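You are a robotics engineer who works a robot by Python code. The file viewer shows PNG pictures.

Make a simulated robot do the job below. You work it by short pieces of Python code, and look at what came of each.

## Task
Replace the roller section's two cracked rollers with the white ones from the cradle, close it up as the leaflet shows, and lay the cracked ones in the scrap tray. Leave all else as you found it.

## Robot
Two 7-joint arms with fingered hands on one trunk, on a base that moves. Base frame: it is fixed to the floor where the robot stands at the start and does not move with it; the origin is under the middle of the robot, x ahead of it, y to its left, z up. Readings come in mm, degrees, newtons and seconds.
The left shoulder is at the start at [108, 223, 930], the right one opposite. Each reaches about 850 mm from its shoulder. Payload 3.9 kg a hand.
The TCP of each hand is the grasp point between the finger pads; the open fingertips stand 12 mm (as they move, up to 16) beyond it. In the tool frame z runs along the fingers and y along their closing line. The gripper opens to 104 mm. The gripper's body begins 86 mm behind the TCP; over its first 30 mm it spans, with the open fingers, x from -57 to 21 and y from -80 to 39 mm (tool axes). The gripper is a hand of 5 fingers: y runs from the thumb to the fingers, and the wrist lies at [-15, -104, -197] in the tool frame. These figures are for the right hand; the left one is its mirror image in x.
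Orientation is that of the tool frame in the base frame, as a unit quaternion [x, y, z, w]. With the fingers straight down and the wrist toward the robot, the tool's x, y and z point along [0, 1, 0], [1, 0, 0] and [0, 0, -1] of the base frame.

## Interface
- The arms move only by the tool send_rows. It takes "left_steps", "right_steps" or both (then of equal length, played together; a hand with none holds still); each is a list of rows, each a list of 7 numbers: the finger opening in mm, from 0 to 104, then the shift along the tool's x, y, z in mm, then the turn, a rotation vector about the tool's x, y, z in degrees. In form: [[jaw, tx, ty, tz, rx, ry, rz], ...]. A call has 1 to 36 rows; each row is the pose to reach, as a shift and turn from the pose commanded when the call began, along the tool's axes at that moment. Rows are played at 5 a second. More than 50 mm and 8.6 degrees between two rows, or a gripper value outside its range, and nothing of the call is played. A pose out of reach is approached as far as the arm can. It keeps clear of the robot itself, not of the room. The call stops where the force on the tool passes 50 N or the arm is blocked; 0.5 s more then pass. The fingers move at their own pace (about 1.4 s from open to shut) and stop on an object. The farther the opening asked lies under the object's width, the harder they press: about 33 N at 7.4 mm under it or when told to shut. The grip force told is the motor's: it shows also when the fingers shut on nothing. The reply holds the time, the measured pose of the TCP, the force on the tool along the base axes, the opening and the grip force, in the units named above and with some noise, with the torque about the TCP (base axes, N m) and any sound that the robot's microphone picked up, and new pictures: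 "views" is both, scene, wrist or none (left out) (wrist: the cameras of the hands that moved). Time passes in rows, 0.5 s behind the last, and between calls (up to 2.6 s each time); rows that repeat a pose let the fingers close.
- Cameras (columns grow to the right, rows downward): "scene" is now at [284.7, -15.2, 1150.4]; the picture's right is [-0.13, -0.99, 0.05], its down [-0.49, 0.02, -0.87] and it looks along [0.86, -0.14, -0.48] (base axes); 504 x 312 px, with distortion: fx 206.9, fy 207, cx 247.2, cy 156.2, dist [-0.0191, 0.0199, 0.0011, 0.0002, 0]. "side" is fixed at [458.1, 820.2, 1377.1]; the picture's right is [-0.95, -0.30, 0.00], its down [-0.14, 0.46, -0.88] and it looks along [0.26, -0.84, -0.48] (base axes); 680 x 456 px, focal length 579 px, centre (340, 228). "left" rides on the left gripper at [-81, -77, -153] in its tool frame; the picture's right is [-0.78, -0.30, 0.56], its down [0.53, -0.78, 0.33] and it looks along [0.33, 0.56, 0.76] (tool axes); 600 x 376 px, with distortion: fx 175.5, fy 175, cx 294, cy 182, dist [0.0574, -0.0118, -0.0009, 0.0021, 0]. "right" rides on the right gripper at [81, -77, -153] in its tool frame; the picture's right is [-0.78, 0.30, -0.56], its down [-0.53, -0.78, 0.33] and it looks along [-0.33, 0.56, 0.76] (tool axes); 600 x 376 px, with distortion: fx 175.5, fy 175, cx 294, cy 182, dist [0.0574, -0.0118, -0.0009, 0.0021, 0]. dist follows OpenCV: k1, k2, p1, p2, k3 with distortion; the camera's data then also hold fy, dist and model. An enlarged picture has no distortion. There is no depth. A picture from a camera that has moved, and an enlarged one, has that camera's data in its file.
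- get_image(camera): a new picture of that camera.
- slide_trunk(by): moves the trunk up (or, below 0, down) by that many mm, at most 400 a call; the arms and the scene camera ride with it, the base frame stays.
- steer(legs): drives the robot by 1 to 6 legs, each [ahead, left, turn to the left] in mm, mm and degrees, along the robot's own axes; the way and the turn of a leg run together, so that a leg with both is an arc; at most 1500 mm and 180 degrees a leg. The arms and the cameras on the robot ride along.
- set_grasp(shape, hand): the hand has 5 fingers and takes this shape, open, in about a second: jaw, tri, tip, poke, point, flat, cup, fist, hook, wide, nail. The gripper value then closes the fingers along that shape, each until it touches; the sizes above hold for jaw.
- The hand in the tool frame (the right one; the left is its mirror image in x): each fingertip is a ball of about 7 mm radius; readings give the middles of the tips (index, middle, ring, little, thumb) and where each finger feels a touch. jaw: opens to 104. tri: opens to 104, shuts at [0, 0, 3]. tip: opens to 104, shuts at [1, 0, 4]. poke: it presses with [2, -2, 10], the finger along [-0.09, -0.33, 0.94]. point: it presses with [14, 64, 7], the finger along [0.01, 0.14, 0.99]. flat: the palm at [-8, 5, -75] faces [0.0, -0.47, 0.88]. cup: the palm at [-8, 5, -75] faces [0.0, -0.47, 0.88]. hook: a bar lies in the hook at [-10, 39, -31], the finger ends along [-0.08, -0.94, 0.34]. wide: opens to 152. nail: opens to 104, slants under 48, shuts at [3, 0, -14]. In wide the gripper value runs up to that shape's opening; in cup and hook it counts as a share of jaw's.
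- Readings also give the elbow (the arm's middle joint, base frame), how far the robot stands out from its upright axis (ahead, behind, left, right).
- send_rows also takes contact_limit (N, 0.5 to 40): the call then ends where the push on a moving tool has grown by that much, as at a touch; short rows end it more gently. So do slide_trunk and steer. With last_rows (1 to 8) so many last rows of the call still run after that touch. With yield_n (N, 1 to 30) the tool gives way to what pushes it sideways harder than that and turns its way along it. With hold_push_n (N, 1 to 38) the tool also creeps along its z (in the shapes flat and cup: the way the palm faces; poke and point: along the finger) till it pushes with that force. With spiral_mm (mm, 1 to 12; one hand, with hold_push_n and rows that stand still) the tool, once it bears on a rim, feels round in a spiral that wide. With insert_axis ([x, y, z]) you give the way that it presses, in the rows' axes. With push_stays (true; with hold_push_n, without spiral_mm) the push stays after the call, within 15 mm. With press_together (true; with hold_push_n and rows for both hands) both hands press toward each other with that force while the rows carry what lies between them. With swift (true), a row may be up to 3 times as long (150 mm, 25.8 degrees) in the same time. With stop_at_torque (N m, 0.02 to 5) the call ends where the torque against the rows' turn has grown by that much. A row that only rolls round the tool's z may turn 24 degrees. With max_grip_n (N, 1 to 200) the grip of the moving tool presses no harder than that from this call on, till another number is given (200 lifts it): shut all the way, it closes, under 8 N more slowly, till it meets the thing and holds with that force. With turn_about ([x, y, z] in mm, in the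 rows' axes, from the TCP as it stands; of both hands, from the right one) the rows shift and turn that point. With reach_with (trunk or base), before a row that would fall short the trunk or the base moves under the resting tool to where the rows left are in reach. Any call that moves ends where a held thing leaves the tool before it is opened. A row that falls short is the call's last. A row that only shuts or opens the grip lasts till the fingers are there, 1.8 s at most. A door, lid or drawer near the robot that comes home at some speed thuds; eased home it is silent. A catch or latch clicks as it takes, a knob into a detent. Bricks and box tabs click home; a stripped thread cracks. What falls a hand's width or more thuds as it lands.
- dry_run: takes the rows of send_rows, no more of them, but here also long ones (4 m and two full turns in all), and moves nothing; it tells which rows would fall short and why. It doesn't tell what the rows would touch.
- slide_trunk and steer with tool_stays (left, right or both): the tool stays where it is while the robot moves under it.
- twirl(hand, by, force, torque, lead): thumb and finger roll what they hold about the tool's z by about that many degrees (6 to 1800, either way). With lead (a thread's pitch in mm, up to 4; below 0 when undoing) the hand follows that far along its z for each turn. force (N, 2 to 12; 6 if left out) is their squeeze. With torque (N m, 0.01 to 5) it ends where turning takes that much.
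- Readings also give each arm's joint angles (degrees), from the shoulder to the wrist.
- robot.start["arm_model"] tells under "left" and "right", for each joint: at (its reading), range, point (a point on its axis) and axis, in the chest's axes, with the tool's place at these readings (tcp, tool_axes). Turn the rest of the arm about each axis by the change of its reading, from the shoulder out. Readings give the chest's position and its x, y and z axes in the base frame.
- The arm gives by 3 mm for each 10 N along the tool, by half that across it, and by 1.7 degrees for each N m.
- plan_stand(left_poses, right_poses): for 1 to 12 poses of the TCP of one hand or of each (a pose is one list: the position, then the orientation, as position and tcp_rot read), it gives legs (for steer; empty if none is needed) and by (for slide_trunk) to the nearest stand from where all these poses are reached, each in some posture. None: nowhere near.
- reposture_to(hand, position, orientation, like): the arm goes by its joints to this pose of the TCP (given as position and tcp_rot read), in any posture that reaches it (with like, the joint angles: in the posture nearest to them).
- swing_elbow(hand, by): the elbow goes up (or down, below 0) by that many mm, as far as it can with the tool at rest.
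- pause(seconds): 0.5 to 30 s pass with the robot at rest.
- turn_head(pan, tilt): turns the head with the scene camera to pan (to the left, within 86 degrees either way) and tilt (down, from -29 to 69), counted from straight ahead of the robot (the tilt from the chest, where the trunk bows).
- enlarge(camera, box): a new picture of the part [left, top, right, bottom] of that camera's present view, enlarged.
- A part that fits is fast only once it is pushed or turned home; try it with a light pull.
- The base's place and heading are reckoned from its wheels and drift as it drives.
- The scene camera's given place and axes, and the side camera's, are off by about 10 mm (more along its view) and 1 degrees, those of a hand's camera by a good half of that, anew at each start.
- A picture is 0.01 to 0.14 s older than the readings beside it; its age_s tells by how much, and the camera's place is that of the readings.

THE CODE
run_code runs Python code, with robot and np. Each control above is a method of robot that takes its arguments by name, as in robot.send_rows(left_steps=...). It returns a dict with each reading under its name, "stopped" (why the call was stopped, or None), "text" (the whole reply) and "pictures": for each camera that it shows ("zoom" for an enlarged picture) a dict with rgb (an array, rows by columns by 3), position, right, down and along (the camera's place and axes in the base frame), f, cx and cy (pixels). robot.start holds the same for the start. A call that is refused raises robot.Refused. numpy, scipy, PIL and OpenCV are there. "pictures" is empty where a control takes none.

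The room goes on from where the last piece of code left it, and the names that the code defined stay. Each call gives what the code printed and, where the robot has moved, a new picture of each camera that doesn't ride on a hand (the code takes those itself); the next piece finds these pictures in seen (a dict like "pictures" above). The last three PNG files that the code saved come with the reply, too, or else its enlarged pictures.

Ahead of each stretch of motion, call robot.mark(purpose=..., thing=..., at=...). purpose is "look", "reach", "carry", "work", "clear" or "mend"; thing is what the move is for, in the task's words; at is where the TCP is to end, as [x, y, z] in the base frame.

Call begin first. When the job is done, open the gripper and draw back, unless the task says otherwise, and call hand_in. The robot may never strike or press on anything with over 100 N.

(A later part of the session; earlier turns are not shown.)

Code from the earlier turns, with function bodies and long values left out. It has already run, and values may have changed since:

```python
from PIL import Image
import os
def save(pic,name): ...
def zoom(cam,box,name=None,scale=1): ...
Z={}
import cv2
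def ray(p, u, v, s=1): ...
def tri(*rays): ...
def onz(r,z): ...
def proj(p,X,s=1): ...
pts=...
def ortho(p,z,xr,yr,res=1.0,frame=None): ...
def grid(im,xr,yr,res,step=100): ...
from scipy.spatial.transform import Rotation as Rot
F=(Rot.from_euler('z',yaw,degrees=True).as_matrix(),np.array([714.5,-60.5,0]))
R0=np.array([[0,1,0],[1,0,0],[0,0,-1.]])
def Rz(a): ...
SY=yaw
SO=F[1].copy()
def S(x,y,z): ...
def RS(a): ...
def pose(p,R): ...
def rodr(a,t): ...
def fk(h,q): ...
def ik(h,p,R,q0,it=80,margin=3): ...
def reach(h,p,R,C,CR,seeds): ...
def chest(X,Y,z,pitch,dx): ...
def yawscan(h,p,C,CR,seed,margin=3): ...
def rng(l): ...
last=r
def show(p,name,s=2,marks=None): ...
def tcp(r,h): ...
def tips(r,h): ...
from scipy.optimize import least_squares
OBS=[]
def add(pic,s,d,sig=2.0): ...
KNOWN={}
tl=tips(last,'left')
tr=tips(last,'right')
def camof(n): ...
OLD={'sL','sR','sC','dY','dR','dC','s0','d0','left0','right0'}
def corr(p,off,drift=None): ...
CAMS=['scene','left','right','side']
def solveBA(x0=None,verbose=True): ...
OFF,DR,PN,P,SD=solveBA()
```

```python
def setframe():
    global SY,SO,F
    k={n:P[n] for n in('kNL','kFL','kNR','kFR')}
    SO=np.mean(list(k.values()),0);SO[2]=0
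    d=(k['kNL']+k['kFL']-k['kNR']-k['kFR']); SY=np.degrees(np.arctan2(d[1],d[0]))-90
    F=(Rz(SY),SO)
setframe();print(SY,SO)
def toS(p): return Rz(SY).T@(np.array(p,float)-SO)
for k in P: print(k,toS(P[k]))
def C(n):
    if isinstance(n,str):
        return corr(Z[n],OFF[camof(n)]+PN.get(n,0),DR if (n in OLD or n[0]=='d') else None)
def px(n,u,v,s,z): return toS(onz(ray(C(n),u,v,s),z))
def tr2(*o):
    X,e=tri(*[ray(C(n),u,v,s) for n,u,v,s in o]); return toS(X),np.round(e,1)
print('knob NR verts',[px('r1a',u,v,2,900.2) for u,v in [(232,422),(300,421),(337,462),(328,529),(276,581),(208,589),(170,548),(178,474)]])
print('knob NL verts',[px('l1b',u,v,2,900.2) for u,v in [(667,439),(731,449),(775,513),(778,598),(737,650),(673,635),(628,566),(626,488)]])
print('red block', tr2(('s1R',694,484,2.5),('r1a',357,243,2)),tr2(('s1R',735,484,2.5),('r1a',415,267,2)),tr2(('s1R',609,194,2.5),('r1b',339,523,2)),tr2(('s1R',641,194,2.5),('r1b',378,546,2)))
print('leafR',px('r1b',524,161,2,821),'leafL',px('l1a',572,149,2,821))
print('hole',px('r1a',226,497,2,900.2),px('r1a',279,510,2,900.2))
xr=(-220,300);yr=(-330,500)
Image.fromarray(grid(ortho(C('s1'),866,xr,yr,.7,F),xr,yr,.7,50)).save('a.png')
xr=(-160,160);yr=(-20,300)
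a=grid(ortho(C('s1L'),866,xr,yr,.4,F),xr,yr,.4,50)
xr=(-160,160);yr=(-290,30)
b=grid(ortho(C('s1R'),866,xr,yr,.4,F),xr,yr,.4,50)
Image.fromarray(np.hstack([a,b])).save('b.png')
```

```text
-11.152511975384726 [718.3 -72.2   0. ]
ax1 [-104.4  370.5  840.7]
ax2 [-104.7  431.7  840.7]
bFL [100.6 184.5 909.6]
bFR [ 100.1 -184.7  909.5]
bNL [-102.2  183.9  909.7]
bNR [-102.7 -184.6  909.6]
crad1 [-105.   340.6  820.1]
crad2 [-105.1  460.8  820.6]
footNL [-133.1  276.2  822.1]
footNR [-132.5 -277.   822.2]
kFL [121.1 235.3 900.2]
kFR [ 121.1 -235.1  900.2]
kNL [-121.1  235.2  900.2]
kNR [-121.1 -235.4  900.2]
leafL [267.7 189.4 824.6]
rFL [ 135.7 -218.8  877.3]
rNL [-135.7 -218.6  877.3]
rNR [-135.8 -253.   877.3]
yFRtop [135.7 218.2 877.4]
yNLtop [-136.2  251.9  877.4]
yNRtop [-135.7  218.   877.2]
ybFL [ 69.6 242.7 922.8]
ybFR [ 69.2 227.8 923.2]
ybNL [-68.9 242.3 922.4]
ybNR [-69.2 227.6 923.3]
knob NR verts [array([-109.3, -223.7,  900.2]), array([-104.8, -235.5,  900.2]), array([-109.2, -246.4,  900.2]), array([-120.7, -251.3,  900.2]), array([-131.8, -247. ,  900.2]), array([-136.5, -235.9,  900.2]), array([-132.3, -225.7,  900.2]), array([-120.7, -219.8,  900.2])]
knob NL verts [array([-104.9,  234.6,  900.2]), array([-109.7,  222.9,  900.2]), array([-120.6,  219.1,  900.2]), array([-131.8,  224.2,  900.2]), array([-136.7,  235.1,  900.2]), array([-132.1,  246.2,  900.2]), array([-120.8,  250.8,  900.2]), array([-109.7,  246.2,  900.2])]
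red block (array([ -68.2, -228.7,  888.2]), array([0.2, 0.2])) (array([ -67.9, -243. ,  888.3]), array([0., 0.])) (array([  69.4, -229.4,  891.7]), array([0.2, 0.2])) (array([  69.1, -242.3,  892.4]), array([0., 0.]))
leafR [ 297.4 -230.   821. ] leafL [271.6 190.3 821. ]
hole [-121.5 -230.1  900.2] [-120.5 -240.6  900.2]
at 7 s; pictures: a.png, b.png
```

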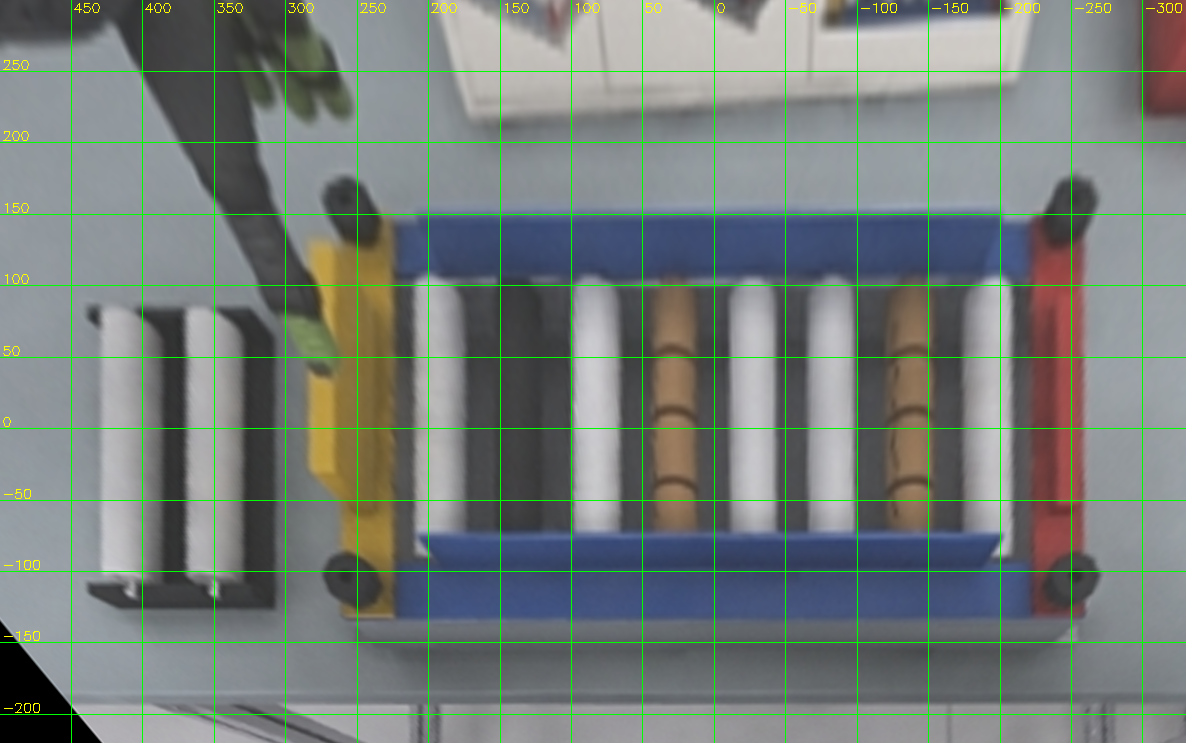

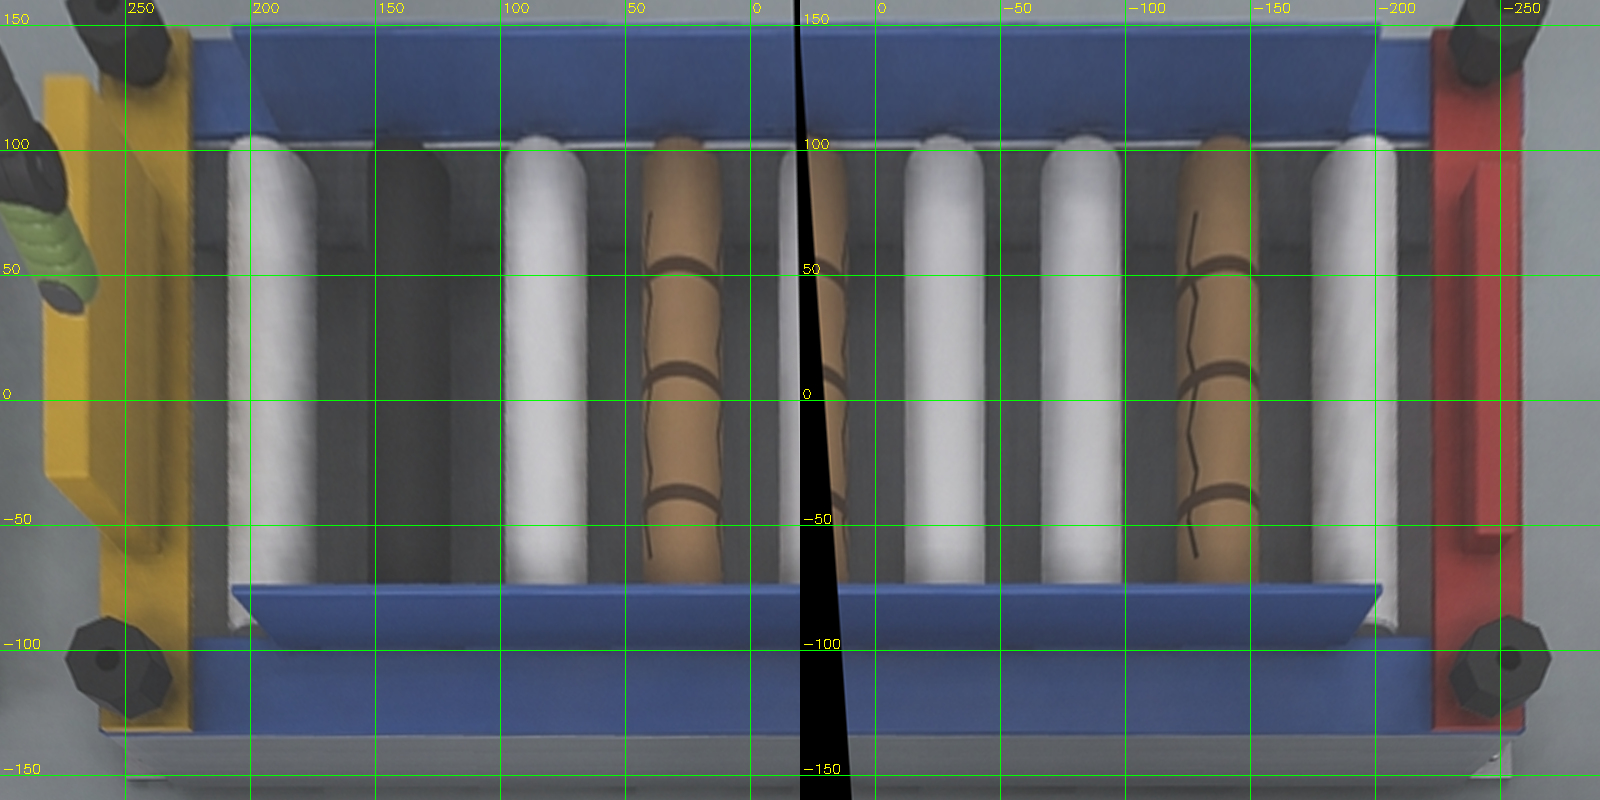

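```python
robot.mark(purpose='reach',thing='knobs',at=S(-121,235,892).round().tolist())
r=robot.set_grasp(shape='tip',hand='left')
r=robot.set_grasp(shape='tip',hand='right')
last=r
print(r['text'])
zoom('scene',[340,40,440,160],'a.png',2)
zoom('side',[220,80,380,200],'b.png',1.5)
zoom('left',[160,100,360,300],'c.png',2)
```

```text
t: 8.6
left_position: [728.5, 99.8, 1021.2]
left_tcp_rot: [0.773, 0.634, 0.0, 0.0]
left_wrist_force: [0.2, 0.1, -0.3]
left_wrist_torque: [0.0, 0.0, 0.0]
left_grip_width: 102.6
left_grasp_force: 0.0
left_shape: tip
left_fingertips: [[0.1, 57.1, 2.8], [8.5, -3.8, -46.8], [25.5, -7.2, -54.7], [36.3, -8.3, -61.5], [-0.4, -60.0, 1.5]]
left_joint angles: [103.0, 53.8, -74.5, 126.4, 71.0, -92.9, 69.8]
left_elbow: [593.6, 425.0, 1139.4]
right_position: [638.8, -325.8, 1085.1]
right_tcp_rot: [0.773, 0.634, -0.001, -0.001]
right_wrist_force: [0.4, 0.2, 0.3]
right_wrist_torque: [0.02, 0.0, 0.0]
right_grip_width: 103.6
right_grasp_force: 0.0
right_shape: tip
right_fingertips: [[1.1, 58.0, 2.3], [-8.5, -4.2, -46.0], [-24.8, -7.6, -51.5], [-36.5, -9.3, -57.0], [-0.3, -59.4, 1.8]]
right_joint angles: [118.1, 63.8, -79.8, 121.1, -96.9, 90.8, -123.2]
right_elbow: [345.2, -528.2, 1170.0]
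trunk travel left (down, up): [-226.0, 166.0]
robot x, y, heading: [259.2, 3.7, -11.0]
stands out: [510.0, 404.0, 545.0, 578.0]
chest position: [259.4, 4.9, 1109.9]
chest axes: [[0.9757, -0.1952, -0.1], [0.1962, 0.9806, 0.0003], [0.098, -0.0199, 0.995]]
head pan, tilt: [-0.1, 41.9]
at 9 s; pictures: scene, side, a.png, b.png, c.png
```

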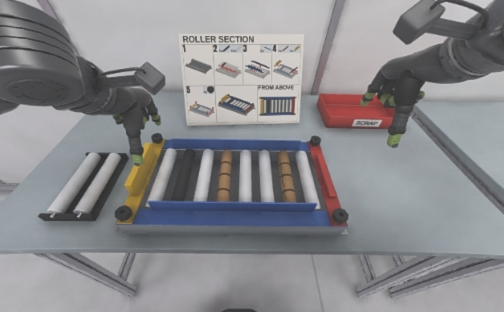

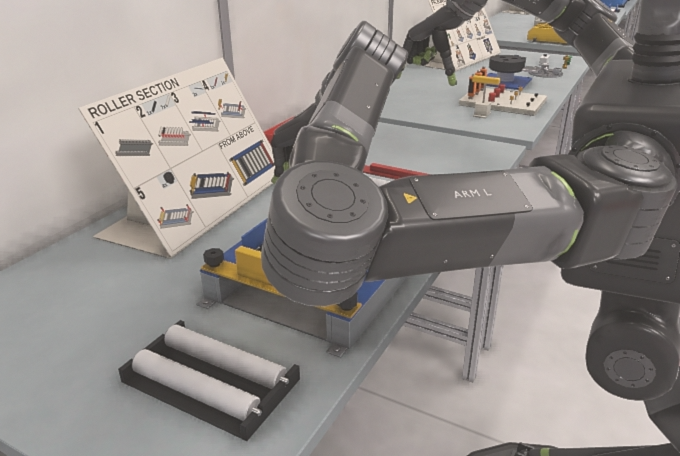

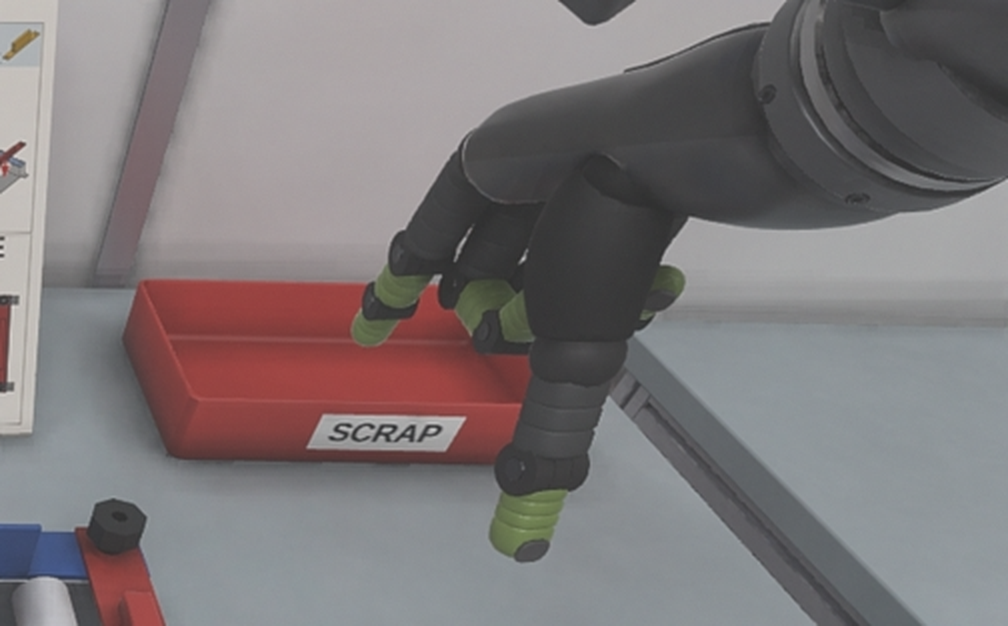

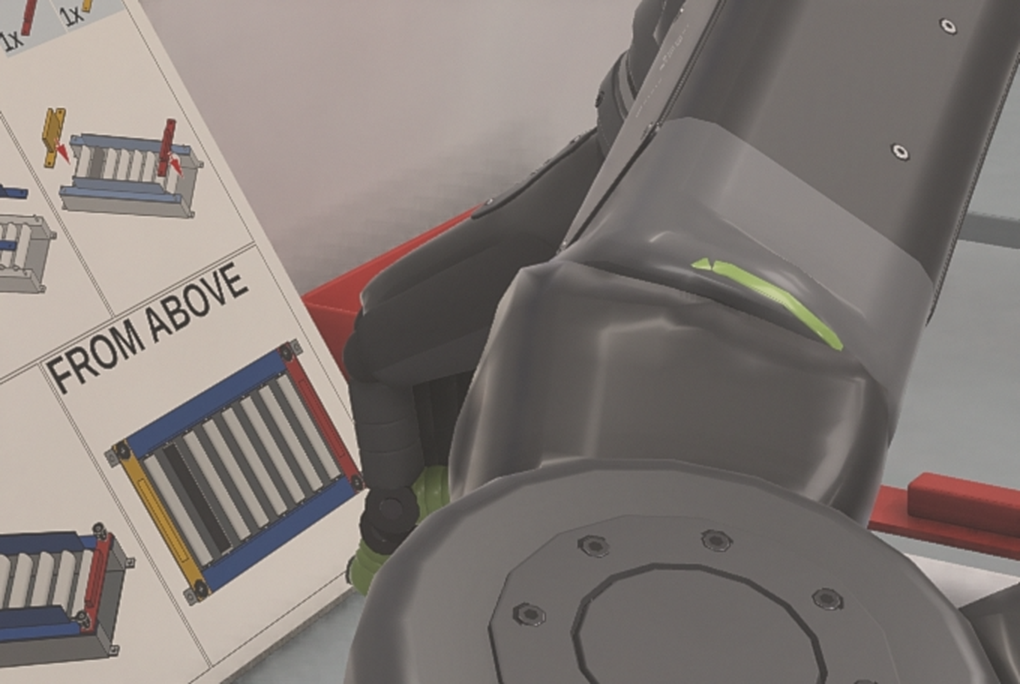

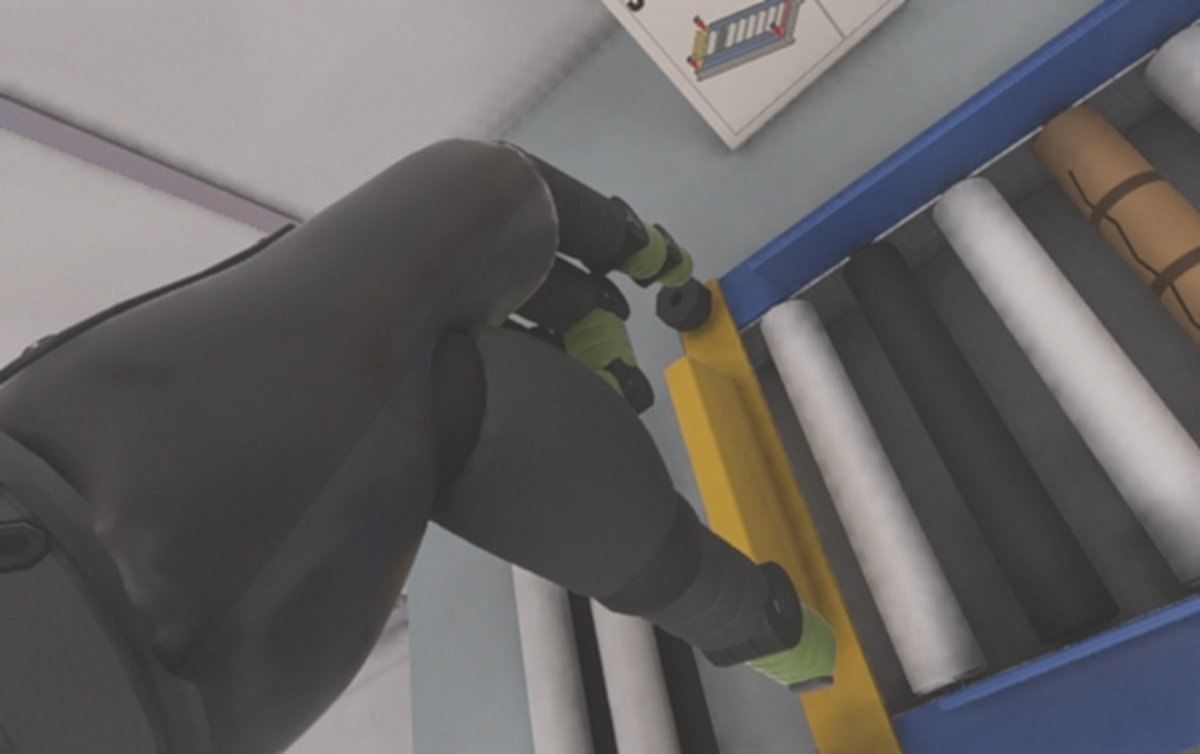

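```python
from scipy.spatial.transform import Slerp
CMD={};JAW={'left':104.,'right':104.}
def sync(r,hands=('left','right')):
    for h in hands: CMD[h]=tcp(r,h)
sync(last)
def rel(h,p,R,jaw):
    p0,Rc=CMD[h]
    return [float(jaw)]+list(map(float,Rc.T@(p-p0)))+list(map(float,Rot.from_matrix(Rc.T@R).as_rotvec(degrees=True)))
def mkpath(h,wps,rnd=25):
    # wps: list of (p,R,jaw) in base frame; dense path with rounded corners
    pts_=[(CMD[h][0],CMD[h][1],JAW[h])]+[(np.array(p,float),R,j) for p,R,j in wps]
    D=[]
    for (a,Ra,ja),(b,Rb,jb) in zip(pts_[:-1],pts_[1:]):
        rv=Rot.from_matrix(Ra.T@Rb).as_rotvec()
        n=max(2,int(max(np.linalg.norm(b-a),np.degrees(np.linalg.norm(rv))*5.6)))
        for t in np.arange(n)/n: D.append(np.r_[a+(b-a)*t,Rot.from_matrix(CMD[h][1].T@Ra@Rot.from_rotvec(rv*t).as_matrix()).as_rotvec(),ja+(jb-ja)*t])
    a,Ra,ja=pts_[-1];D.append(np.r_[a,Rot.from_matrix(CMD[h][1].T@Ra).as_rotvec(),ja]);D=np.array(D)
    if len(wps)>1 and rnd>0:
        E=D.copy();n=len(D)
        for i in range(n):
            w=min(rnd,i,n-1-i);E[i]=D[i-w:i+w+1].mean(0)
        D=E
    return D
def sample(h,D,n):
    s=np.r_[0,np.cumsum(np.maximum(np.linalg.norm(np.diff(D[:,:3],axis=0),axis=1),np.degrees(np.linalg.norm(np.diff(D[:,3:6],axis=0),axis=1))*5.8)+1e-6)]
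    v=np.minimum(np.minimum(np.arange(1,n+1)/2.2,np.arange(n,0,-1)/3.2),1);t=np.cumsum(v)/v.sum()*s[-1]
    Q=np.array([np.interp(t,s,D[:,k]) for k in range(7)]).T
    rows=[rel(h,q[:3],CMD[h][1]@Rot.from_rotvec(q[3:6]).as_matrix(),np.clip(q[6],0,104)) for q in Q]
    return rows,s[-1]/v.sum()
def plan(left=None,right=None,step=40,rnd=25,nmin=1,hold=0):
    Ds={h:mkpath(h,w,rnd) for h,w in(('left',left),('right',right)) if w is not None}
    n=nmin
    while max(sample(h,D,n)[1] for h,D in Ds.items())>step: n+=1
    out={h+'_steps':sample(h,D,n)[0] for h,D in Ds.items()}
    for k in out: out[k]+=[out[k][-1]]*hold
    return out
def brief(r,hands=('left','right')):
    if r.get('stopped'): print('STOPPED:',r['stopped'])
    for h in hands:
        p,R=tcp(r,h);e=Rot.from_matrix(Rz(SY).T@R@R0.T).as_euler('xyz',degrees=True)
        print(h,'S',toS(p),'rpy',e,'cmd-meas',Rz(SY).T@(CMD[h][0]-p),'F',Rz(SY).T@np.array(r[h+'_wrist_force']),'T',np.round(Rz(SY).T@np.array(r[h+'_wrist_torque']),2).tolist(),'w',r[h+'_grip_width'],'g',r[h+'_grasp_force'])
    for l in r['text'].split('\n'):
        key=l.split(':')[0]
        if key not in robot.start or 'touch' in key: print('   ',l)
def go(left=None,right=None,step=40,rnd=25,nmin=1,hold=0,dry=False,quiet=False,**kw):
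    global last
    rows=plan(left,right,step,rnd,nmin,hold)
    if dry:
        r=robot.dry_run(**rows);print(len(list(rows.values())[0]),'rows:',r['text']);return r
    r=robot.send_rows(**rows,**kw);last=r
    hs=[]
    for h,w in(('left',left),('right',right)):
        if w is None: continue
        hs.append(h);JAW[h]=w[-1][2]
        if r['stopped'] or any(k in kw for k in('hold_push_n','yield_n')): sync(r,[h])
        else: CMD[h]=(np.array(w[-1][0],float),w[-1][1])
    if not quiet: brief(r,hs)
    return r
def W(x,y,z,a,j): return (S(x,y,z),RS(a),j)
KX,KY=121.1,235.25
Lw=[W(-KX,KY,960,-22.5,48),W(-KX,KY,925,-22.5,48)];Rw=[W(-KX,-KY,960,-22.5,48),W(-KX,-KY,925,-22.5,48)]
d=go(Lw,Rw,dry=True)
```

```text
7 rows: left hand would fall short: row 6, 7 (row 6: joint 4 at its end (1 is at the shoulder); short by 10.0 mm and 0.0 degrees; the last pose is in reach with the trunk moved by 50.0 mm; with reach_with the robot looks for a place from which the rows are in reach)
right hand would fall short: row 5, 6, 7 (row 5: joint 4 at its end (1 is at the shoulder); short by 30.0 mm and 4.0 degrees; the last pose is in reach with the trunk moved by 100.0 mm; with reach_with the robot looks for a place from which the rows are in reach)
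left fingertips at the last pose, as now bent (base frame): [[693.0, 150.0, 923.0], [647.0, 191.0, 973.0], [654.0, 206.0, 981.0], [659.0, 216.0, 987.0], [595.0, 215.0, 924.0]]
right fingertips at the last pose, as now bent (base frame): [[602.0, -311.0, 923.0], [545.0, -285.0, 972.0], [534.0, -296.0, 978.0], [525.0, -305.0, 983.0], [504.0, -247.0, 924.0]]
at 9 s; pictures: scene, side
```

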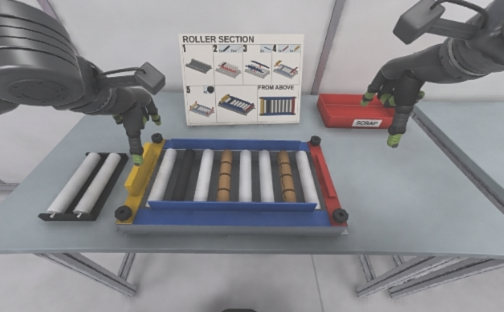

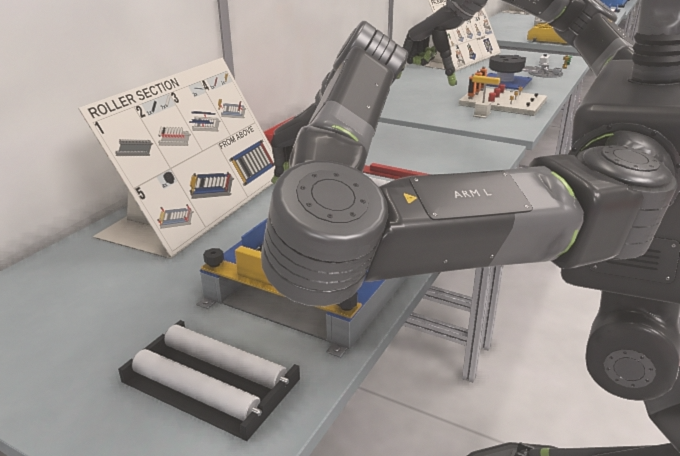

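```python
robot.mark(purpose='reach',thing='near knobs',at=S(-KX,KY,925).round().tolist())
r=robot.slide_trunk(by=110,tool_stays='both');last=r;brief(r);sync(r)
print(toS(r['chest position']),r['chest axes'],r['trunk travel left (down, up)'])
Lw=[W(-KX,KY,960,-22.5,48),W(-KX,KY,925,-22.5,48)];Rw=[W(-KX,-KY,960,22.5,48),W(-KX,-KY,925,22.5,48)]
d=go(Lw,Rw,dry=True)
def chk(h,x,y,z,a,R=None):
    Cc=np.array(last['chest position']);CR=np.array(last['chest axes']).T
    R=RS(a) if R is None else R
    q,e=ik(h,CR.T@(S(x,y,z)-Cc),CR.T@R,last[h+'_joint angles'],it=150)
    print(h,(x,y,z,a),'err %.1f'%e,q.round().tolist())
for a in [('left',-121,235,895,-22.5),('left',121,235,895,-22.5),('left',0,235,912,-90),('left',170,420,858,0),('left',0,370,843,-90),('left',0,431,843,-90),('left',0,27,868,-90),('left',0,-137,868,-90),('left',-102,130,900,0),('left',-102,130,950,0),('left',220,130,850,0),
 ('right',-121,-235,895,22.5),('right',121,-235,895,-22.5),('right',121,-235,895,22.5),('right',0,-235,888,-90),('right',0,-520,835,-90),('right',0,27,868,-90),('right',0,-137,868,-90),('right',-102,-130,900,0),('right',-102,-130,950,0),('right',220,-130,850,0)]: chk(*a)
```

```text
left S [ -21.3  169.3 1019.9] rpy [ 0.1  0.1 -0.1] cmd-meas [-1.9  1.5  1.3] F [0.5 0.2 0. ] T [0.01, 0.02, 0.04] w 102.6 g 0.0
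right S [ -29.3 -264.  1084.8] rpy [ 0.1  0.2 -0.1] cmd-meas [ 0.3 -0.1  0.3] F [ 0.4 -0.1  0.2] T [-0.03, 0.05, 0.0] w 103.7 g 0.1
[-490.4  -12.5 1221. ] [[0.9805, -0.1962, -0.0137], [0.1962, 0.9806, 0.0003], [0.0134, -0.003, 0.9999]] [-336.0, 56.0]
7 rows: every row is in reach
left fingertips at the last pose, as now bent (base frame): [[691.0, 152.0, 924.0], [646.0, 193.0, 974.0], [652.0, 208.0, 982.0], [657.0, 218.0, 988.0], [594.0, 217.0, 925.0]]
right fingertips at the last pose, as now bent (base frame): [[610.0, -269.0, 924.0], [551.0, -290.0, 973.0], [552.0, -306.0, 981.0], [553.0, -317.0, 987.0], [495.0, -292.0, 924.0]]
left (-121, 235, 895, -22.5) err 0.0 [69.0, 78.0, -97.0, 134.0, 36.0, -46.0, 53.0]
left (121, 235, 895, -22.5) err 0.3 [77.0, 48.0, -93.0, 81.0, 72.0, -40.0, 18.0]
left (0, 235, 912, -90) err 0.1 [76.0, 55.0, -88.0, 83.0, 118.0, -64.0, -73.0]
left (170, 420, 858, 0) err 0.1 [73.0, 47.0, -90.0, 50.0, 85.0, -35.0, 6.0]
left (0, 370, 843, -90) err 0.2 [69.0, 57.0, -88.0, 60.0, 127.0, -71.0, -100.0]
left (0, 431, 843, -90) err 0.2 [69.0, 55.0, -88.0, 46.0, 129.0, -80.0, -110.0]
left (0, 27, 868, -90) err 0.0 [75.0, 30.0, -95.0, 83.0, 106.0, -48.0, -49.0]
left (0, -137, 868, -90) err 0.1 [75.0, 6.0, -95.0, 66.0, 100.0, -46.0, -38.0]
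left (-102, 130, 900, 0) err 0.1 [71.0, 49.0, -97.0, 134.0, 28.0, -84.0, 92.0]
left (-102, 130, 950, 0) err 0.0 [77.0, 50.0, -93.0, 138.0, 37.0, -87.0, 91.0]
left (220, 130, 850, 0) err 0.2 [74.0, 15.0, -90.0, 45.0, 55.0, -46.0, 44.0]
right (-121, -235, 895, 22.5) err 0.1 [77.0, 73.0, -106.0, 135.0, -147.0, 49.0, -120.0]
right (121, -235, 895, -22.5) err 0.2 [82.0, 37.0, -100.0, 86.0, -135.0, 67.0, -95.0]
right (121, -235, 895, 22.5) err 0.2 [82.0, 44.0, -101.0, 82.0, -109.0, 38.0, -155.0]
right (0, -235, 888, -90) err 0.0 [77.0, 30.0, -95.0, 91.0, -120.0, 112.0, -29.0]
right (0, -520, 835, -90) err 0.0 [75.0, 58.0, -102.0, 80.0, -128.0, 82.0, -57.0]
right (0, 27, 868, -90) err 0.0 [76.0, -16.0, -100.0, 48.0, -112.0, 110.0, -25.0]
right (0, -137, 868, -90) err 0.1 [76.0, 14.0, -97.0, 80.0, -116.0, 112.0, -23.0]
right (-102, -130, 900, 0) err 0.0 [79.0, 42.0, -106.0, 133.0, -150.0, 84.0, -80.0]
right (-102, -130, 950, 0) err 0.1 [86.0, 43.0, -102.0, 136.0, -141.0, 86.0, -82.0]
right (220, -130, 850, 0) err 0.1 [76.0, 11.0, -98.0, 43.0, -120.0, 44.0, -133.0]
at 11 s; pictures: scene, side
```

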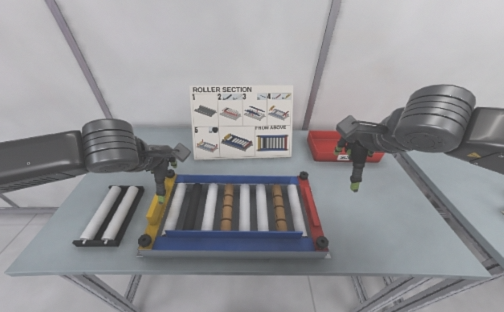

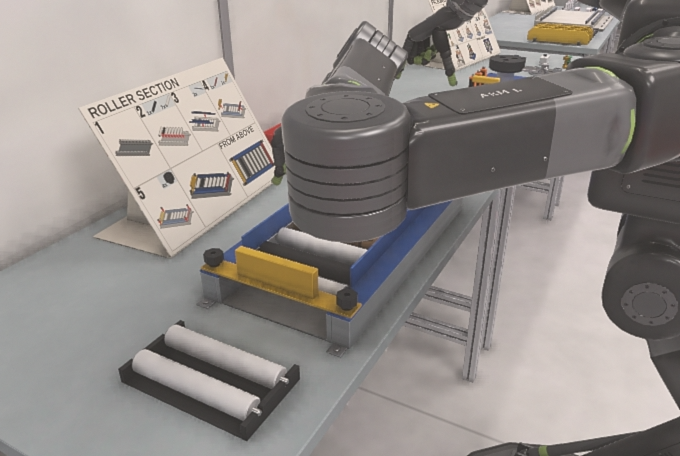

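```python
Z['s2']=robot.get_image(camera='scene')['pictures']['scene']
Z['s2L']=zoom('scene',[125,165,235,265]);Z['s2R']=zoom('scene',[235,165,345,265])
def zat(cam,X,half,name=None,s=2,marks=None,store=None):
    # enlarged picture round base point X
    p=robot.get_image(camera=cam)['pictures'][cam]
    q=corr(p,OFF[cam],DR if cam=='side' else None);u,v=proj(q,X)
    Hh,Ww=p['rgb'].shape[:2];hw=half;hh=half*Hh/Ww
    u=np.clip(u,hw,Ww-hw);v=np.clip(v,hh,Hh-hh)
    z=zoom(cam,[int(u-hw),int(v-hh),int(u+hw),int(v+hh)])
    if store: Z[store]=z
    zc=corr(z,OFF[cam],DR if cam=='side' else None)
    if name: show(zc,name,s,marks)
    return zc
robot.mark(purpose='reach',thing='near knobs',at=S(-KX,KY,925).round().tolist())
r=go(Lw,Rw,hold=1)
print(r['left_fingertips'],r['right_fingertips'])
for h,sg in(('left',1),('right',-1)):
    zat(h,S(-KX,sg*KY,905),50,h+'.png',2,[S(-KX,sg*KY,900.2)]+list(tips(r,h)[[0,4]]),h[0]+'2')
r2=r
```

```text
left S [-122.5  236.2  926.1] rpy [ -0.1  -0.2 -22.6] cmd-meas [ 1.4 -0.9 -1.1] F [ 0.7  0.6 -0.5] T [-0.01, -0.02, -0.02] w 47.9 g 0.0
right S [-121.  -236.4  925.8] rpy [ 0.1 -0.2 22.6] cmd-meas [-0.1  1.1 -0.8] F [0.7 0.7 0.5] T [-0.03, -0.01, -0.01] w 48.0 g 0.1
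    left joints allow a turn about the tool's z of: [220.0, -110.0]
    right joints allow a turn about the tool's z of: [320.0, -20.0]
[[0.4, 31.4, 3.2], [8.5, -3.8, -46.8], [25.5, -7.2, -54.7], [35.7, -8.0, -61.6], [-0.4, -30.2, 3.3]] [[-0.3, 30.4, 4.0], [-9.4, -3.9, -47.1], [-25.1, -7.1, -55.0], [-35.2, -8.5, -61.9], [0.0, -31.8, 4.1]]
at 14 s; pictures: scene, side, left.png, right.png
```

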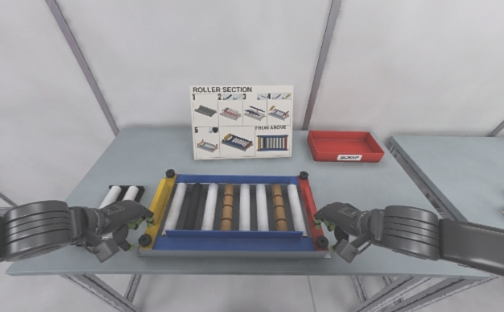

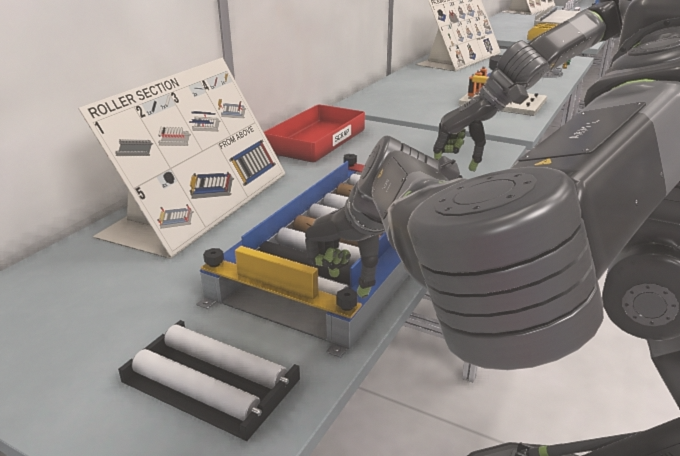

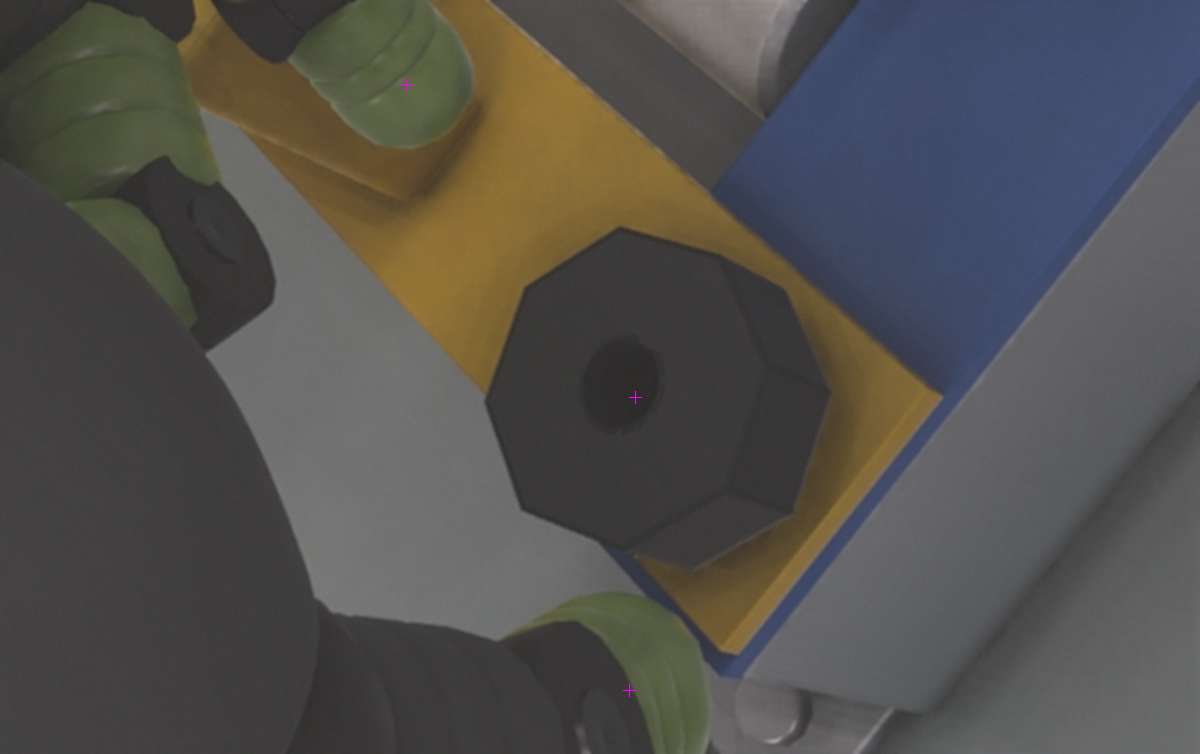

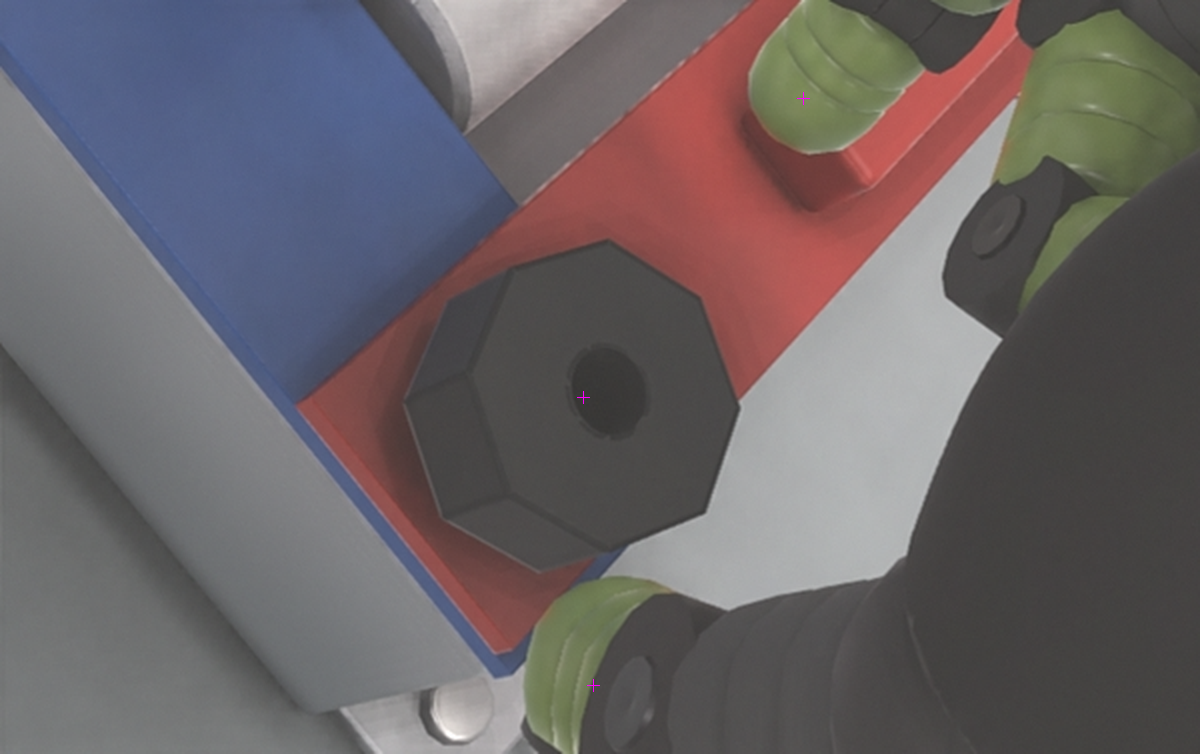

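```python
zat('left',S(KX,KY,900),40,'a.png',1.2,[P['kFL'],P['yFRtop'],P['bFL']],'l2b')
zat('right',S(KX,-KY,900),40,'b.png',1.2,[P['kFR'],P['rFL'],P['bFR']],'r2b')
show(C('s2L'),'t1.png',2,[P[k] for k in('kNL','kFL','yNLtop','yNRtop','yFRtop')]);show(C('s2R'),'t2.png',2,[P[k] for k in('kNR','kFR','rNL','rNR','rFL')])
def cat(names,out,axis=0):
    ims=[np.array(Image.open(n)) for n in names];Image.fromarray(np.concatenate(ims,axis)).save(out)
    for n in names: os.remove(n)
cat(['t1.png','t2.png'],'c.png')
```

```text
at 14 s; pictures: a.png, b.png, c.png
```

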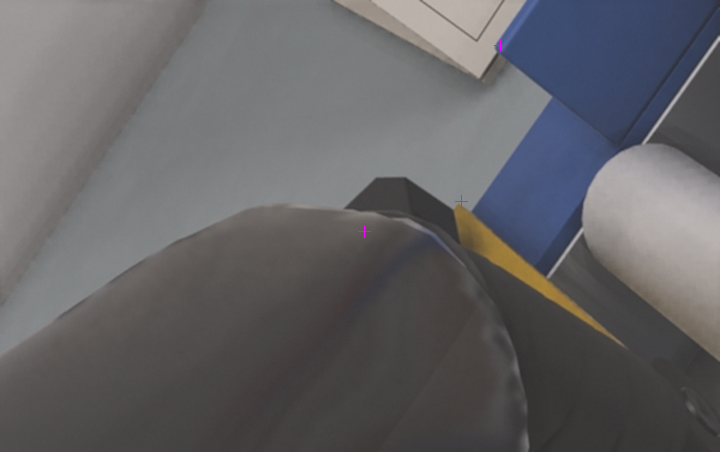

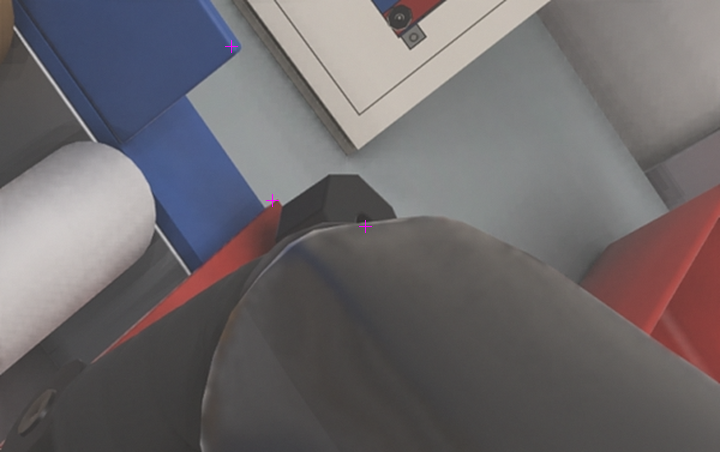

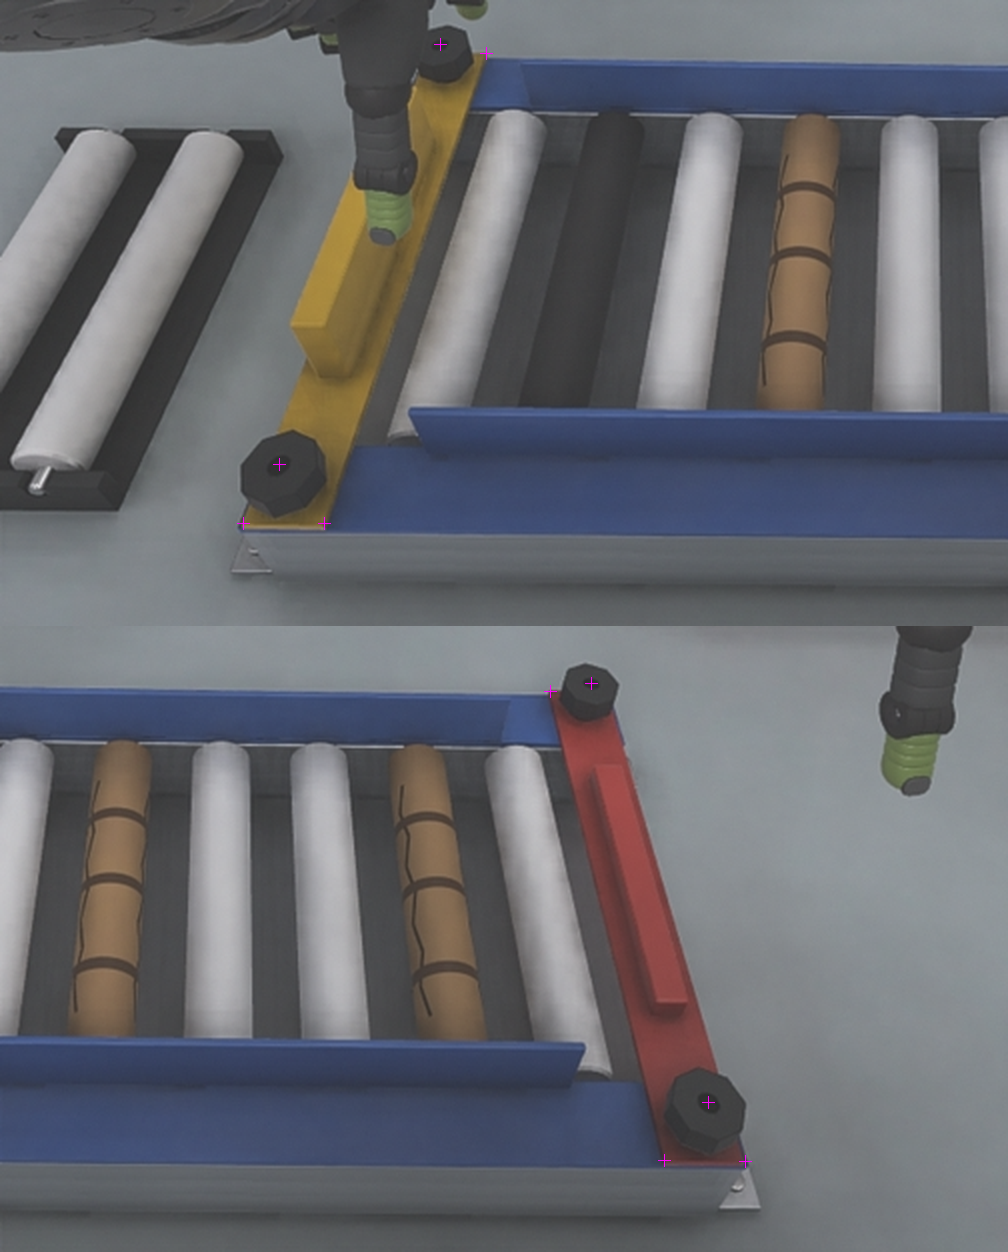

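```python
tl=tips(r2,'left');tr=tips(r2,'right')
for i in range(5): KNOWN['L2_%d'%i]=tl[i];KNOWN['R2_%d'%i]=tr[i]
add('l2',2,{'kNL':(622,384),'yNRtop':(925,388,4),'yNLtop':(722,648,4),'L2_0':(410,84,6)})
add('r2',2,{'kNR':(608,391),'rNL':(314,398,4),'rNR':(511,649,4),'R2_0':(813,90,6)})
add('l2b',1.2,{'yFRtop':(458,204),'bFL':(497,47,3.5),'leafL':(481,80)})
add('r2b',1.2,{'rFL':(276,201),'bFR':(239,46,3.5)})
add('s2L',2,dict(kNL=(278,464),kFL=(440,45),yNRtop=(324,524),yFRtop=(486,54),ybNL=(291,325),ybNR=(325,326),footNL=(232,572),crad1=(119,511),ax1=(37,486)),1.5)
add('s2R',2,dict(kNR=(709,1103-626),kFR=(592,684-626),rNL=(665,1161-626),rFL=(550,691-626),footNR=(760,1208-626)),1.5)
OFF,DR,PN,P,SD=solveBA()
old=(SY,SO.copy());setframe();print(old,SY,SO)
for k in P: print(k,toS(P[k]),SD[k])
print({k:np.round(v,2).tolist() for k,v in PN.items() if k[1]=='2'})
print('knob flank',px('l2',828,392,2,884),px('l2',828,392,2,886),px('l2',765,364,2,P['kNL'][2]))
```

```text
cost 28.125485438443395 427
scene [11.1, 1.48, -3.54, 0.72, 0.65, -1.11]
left [-1.92, 7.52, 1.36, 0.38, 0.3, 0.01]
right [-0.42, 5.81, -6.24, -0.2, 0.27, -0.01]
side [1.06, 1.51, -6.74, 0.1, 0.02, 0.36]
drift [-0.4  1.6  0.3]
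(np.float64(-11.152511975384726), array([718.3, -72.2,   0. ])) -11.185941509900317 [718.9 -72.8   0. ]
ax1 [-103.7  370.1  841.6] [1.2 0.9 1.3]
ax2 [-104.1  431.2  841.5] [1.3 1.1 1.4]
bFL [100.3 184.6 910.8] [1.3 0.7 0.9]
bFR [ 100.1 -184.7  910.7] [1.3 0.9 1. ]
bNL [-102.2  183.9  910.8] [0.9 0.7 1. ]
bNR [-102.6 -184.5  910.7] [0.9 0.8 1. ]
crad1 [-104.5  340.4  820.9] [1.1 0.9 1.3]
crad2 [-104.6  460.3  821.4] [1.4 1.2 1.5]
footNL [-132.7  276.   822.9] [1.1 0.8 1.2]
footNR [-132.  -276.9  822.9] [1.  0.9 1.3]
kFL [120.9 235.3 901.2] [1.2 0.6 0.9]
kFR [ 120.9 -235.   901.2] [1.2 0.8 0.9]
kNL [-120.9  235.1  901.1] [0.8 0.5 0.9]
kNR [-120.9 -235.3  901.1] [0.8 0.6 0.9]
leafL [270.8 190.  823.4] [2.9 1.1 2.1]
rFL [ 135.9 -218.8  878.1] [1.5 1.  1.1]
rNL [-135.3 -218.7  878.3] [0.8 0.7 1. ]
rNR [-135.5 -252.7  878.2] [0.8 0.7 1. ]
yFRtop [136.  218.5 878.2] [1.4 0.7 1. ]
yNLtop [-135.6  251.9  878.3] [0.9 0.6 1. ]
yNRtop [-135.3  218.1  878.2] [0.9 0.6 1. ]
ybFL [ 69.3 242.6 923.7] [1.2 0.7 1.1]
ybFR [ 68.9 227.7 924.2] [1.2 0.7 1.1]
ybNL [-68.7 242.2 923.3] [1.  0.7 1.1]
ybNR [-69.2 227.4 924. ] [1.1 0.7 1.1]
{'l2': [0.19, 0.12, -0.21, -0.01, 0.02, -0.01], 'l2b': [0.12, -0.09, 0.01, 0.01, 0.01, 0.0], 'r2': [-0.44, 0.11, -0.11, -0.01, -0.03, 0.01], 'r2b': [-0.1, -0.02, 0.03, 0.0, -0.01, -0.01], 's2L': [-0.01, -0.11, 0.0, 0.02, -0.01, 0.01], 's2R': [0.07, -0.1, 0.05, 0.02, 0.01, -0.02]}
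knob flank [-129.8  224.5  884. ] [-130.8  224.2  886. ] [-131.7  224.1  901.1]
at 14 s; pictures: none, as the robot has not moved
```

```python
KX,KY,KZ=120.9,235.2,897.5
robot.mark(purpose='reach',thing='near knobs',at=S(-KX,KY,KZ).round().tolist())
r=go([W(-KX,KY,KZ,-22.5,42)],[W(-KX,-KY,KZ,22.5,42)],step=12,hold=1,contact_limit=6)
zat('left',S(-KX,KY,897),50,'a.png',2,[S(-KX,KY,901.1)]+list(tips(r,'left')[[0,4]]),'l3')
zat('right',S(-KX,-KY,897),50,'b.png',2,[S(-KX,-KY,901.1)]+list(tips(r,'right')[[0,4]]),'r3')
r3=r
```

```text
left S [-122.   236.2  899.4] rpy [ -0.1  -0.2 -22.9] cmd-meas [ 1.1 -1.  -1.9] F [ 0.7  0.4 -0.8] T [0.04, -0.02, -0.01] w 40.0 g 0.0
right S [-120.9 -234.7  898.7] rpy [ 0.1 -0.2 22.5] cmd-meas [-0.  -0.5 -1.2] F [-0.2  0.2 -0.6] T [0.02, -0.02, -0.03] w 42.8 g 0.1
    left joints allow a turn about the tool's z of: [220.0, -110.0]
    right joints allow a turn about the tool's z of: [320.0, -30.0]
at 16 s; pictures: scene, side, a.png, b.png
```

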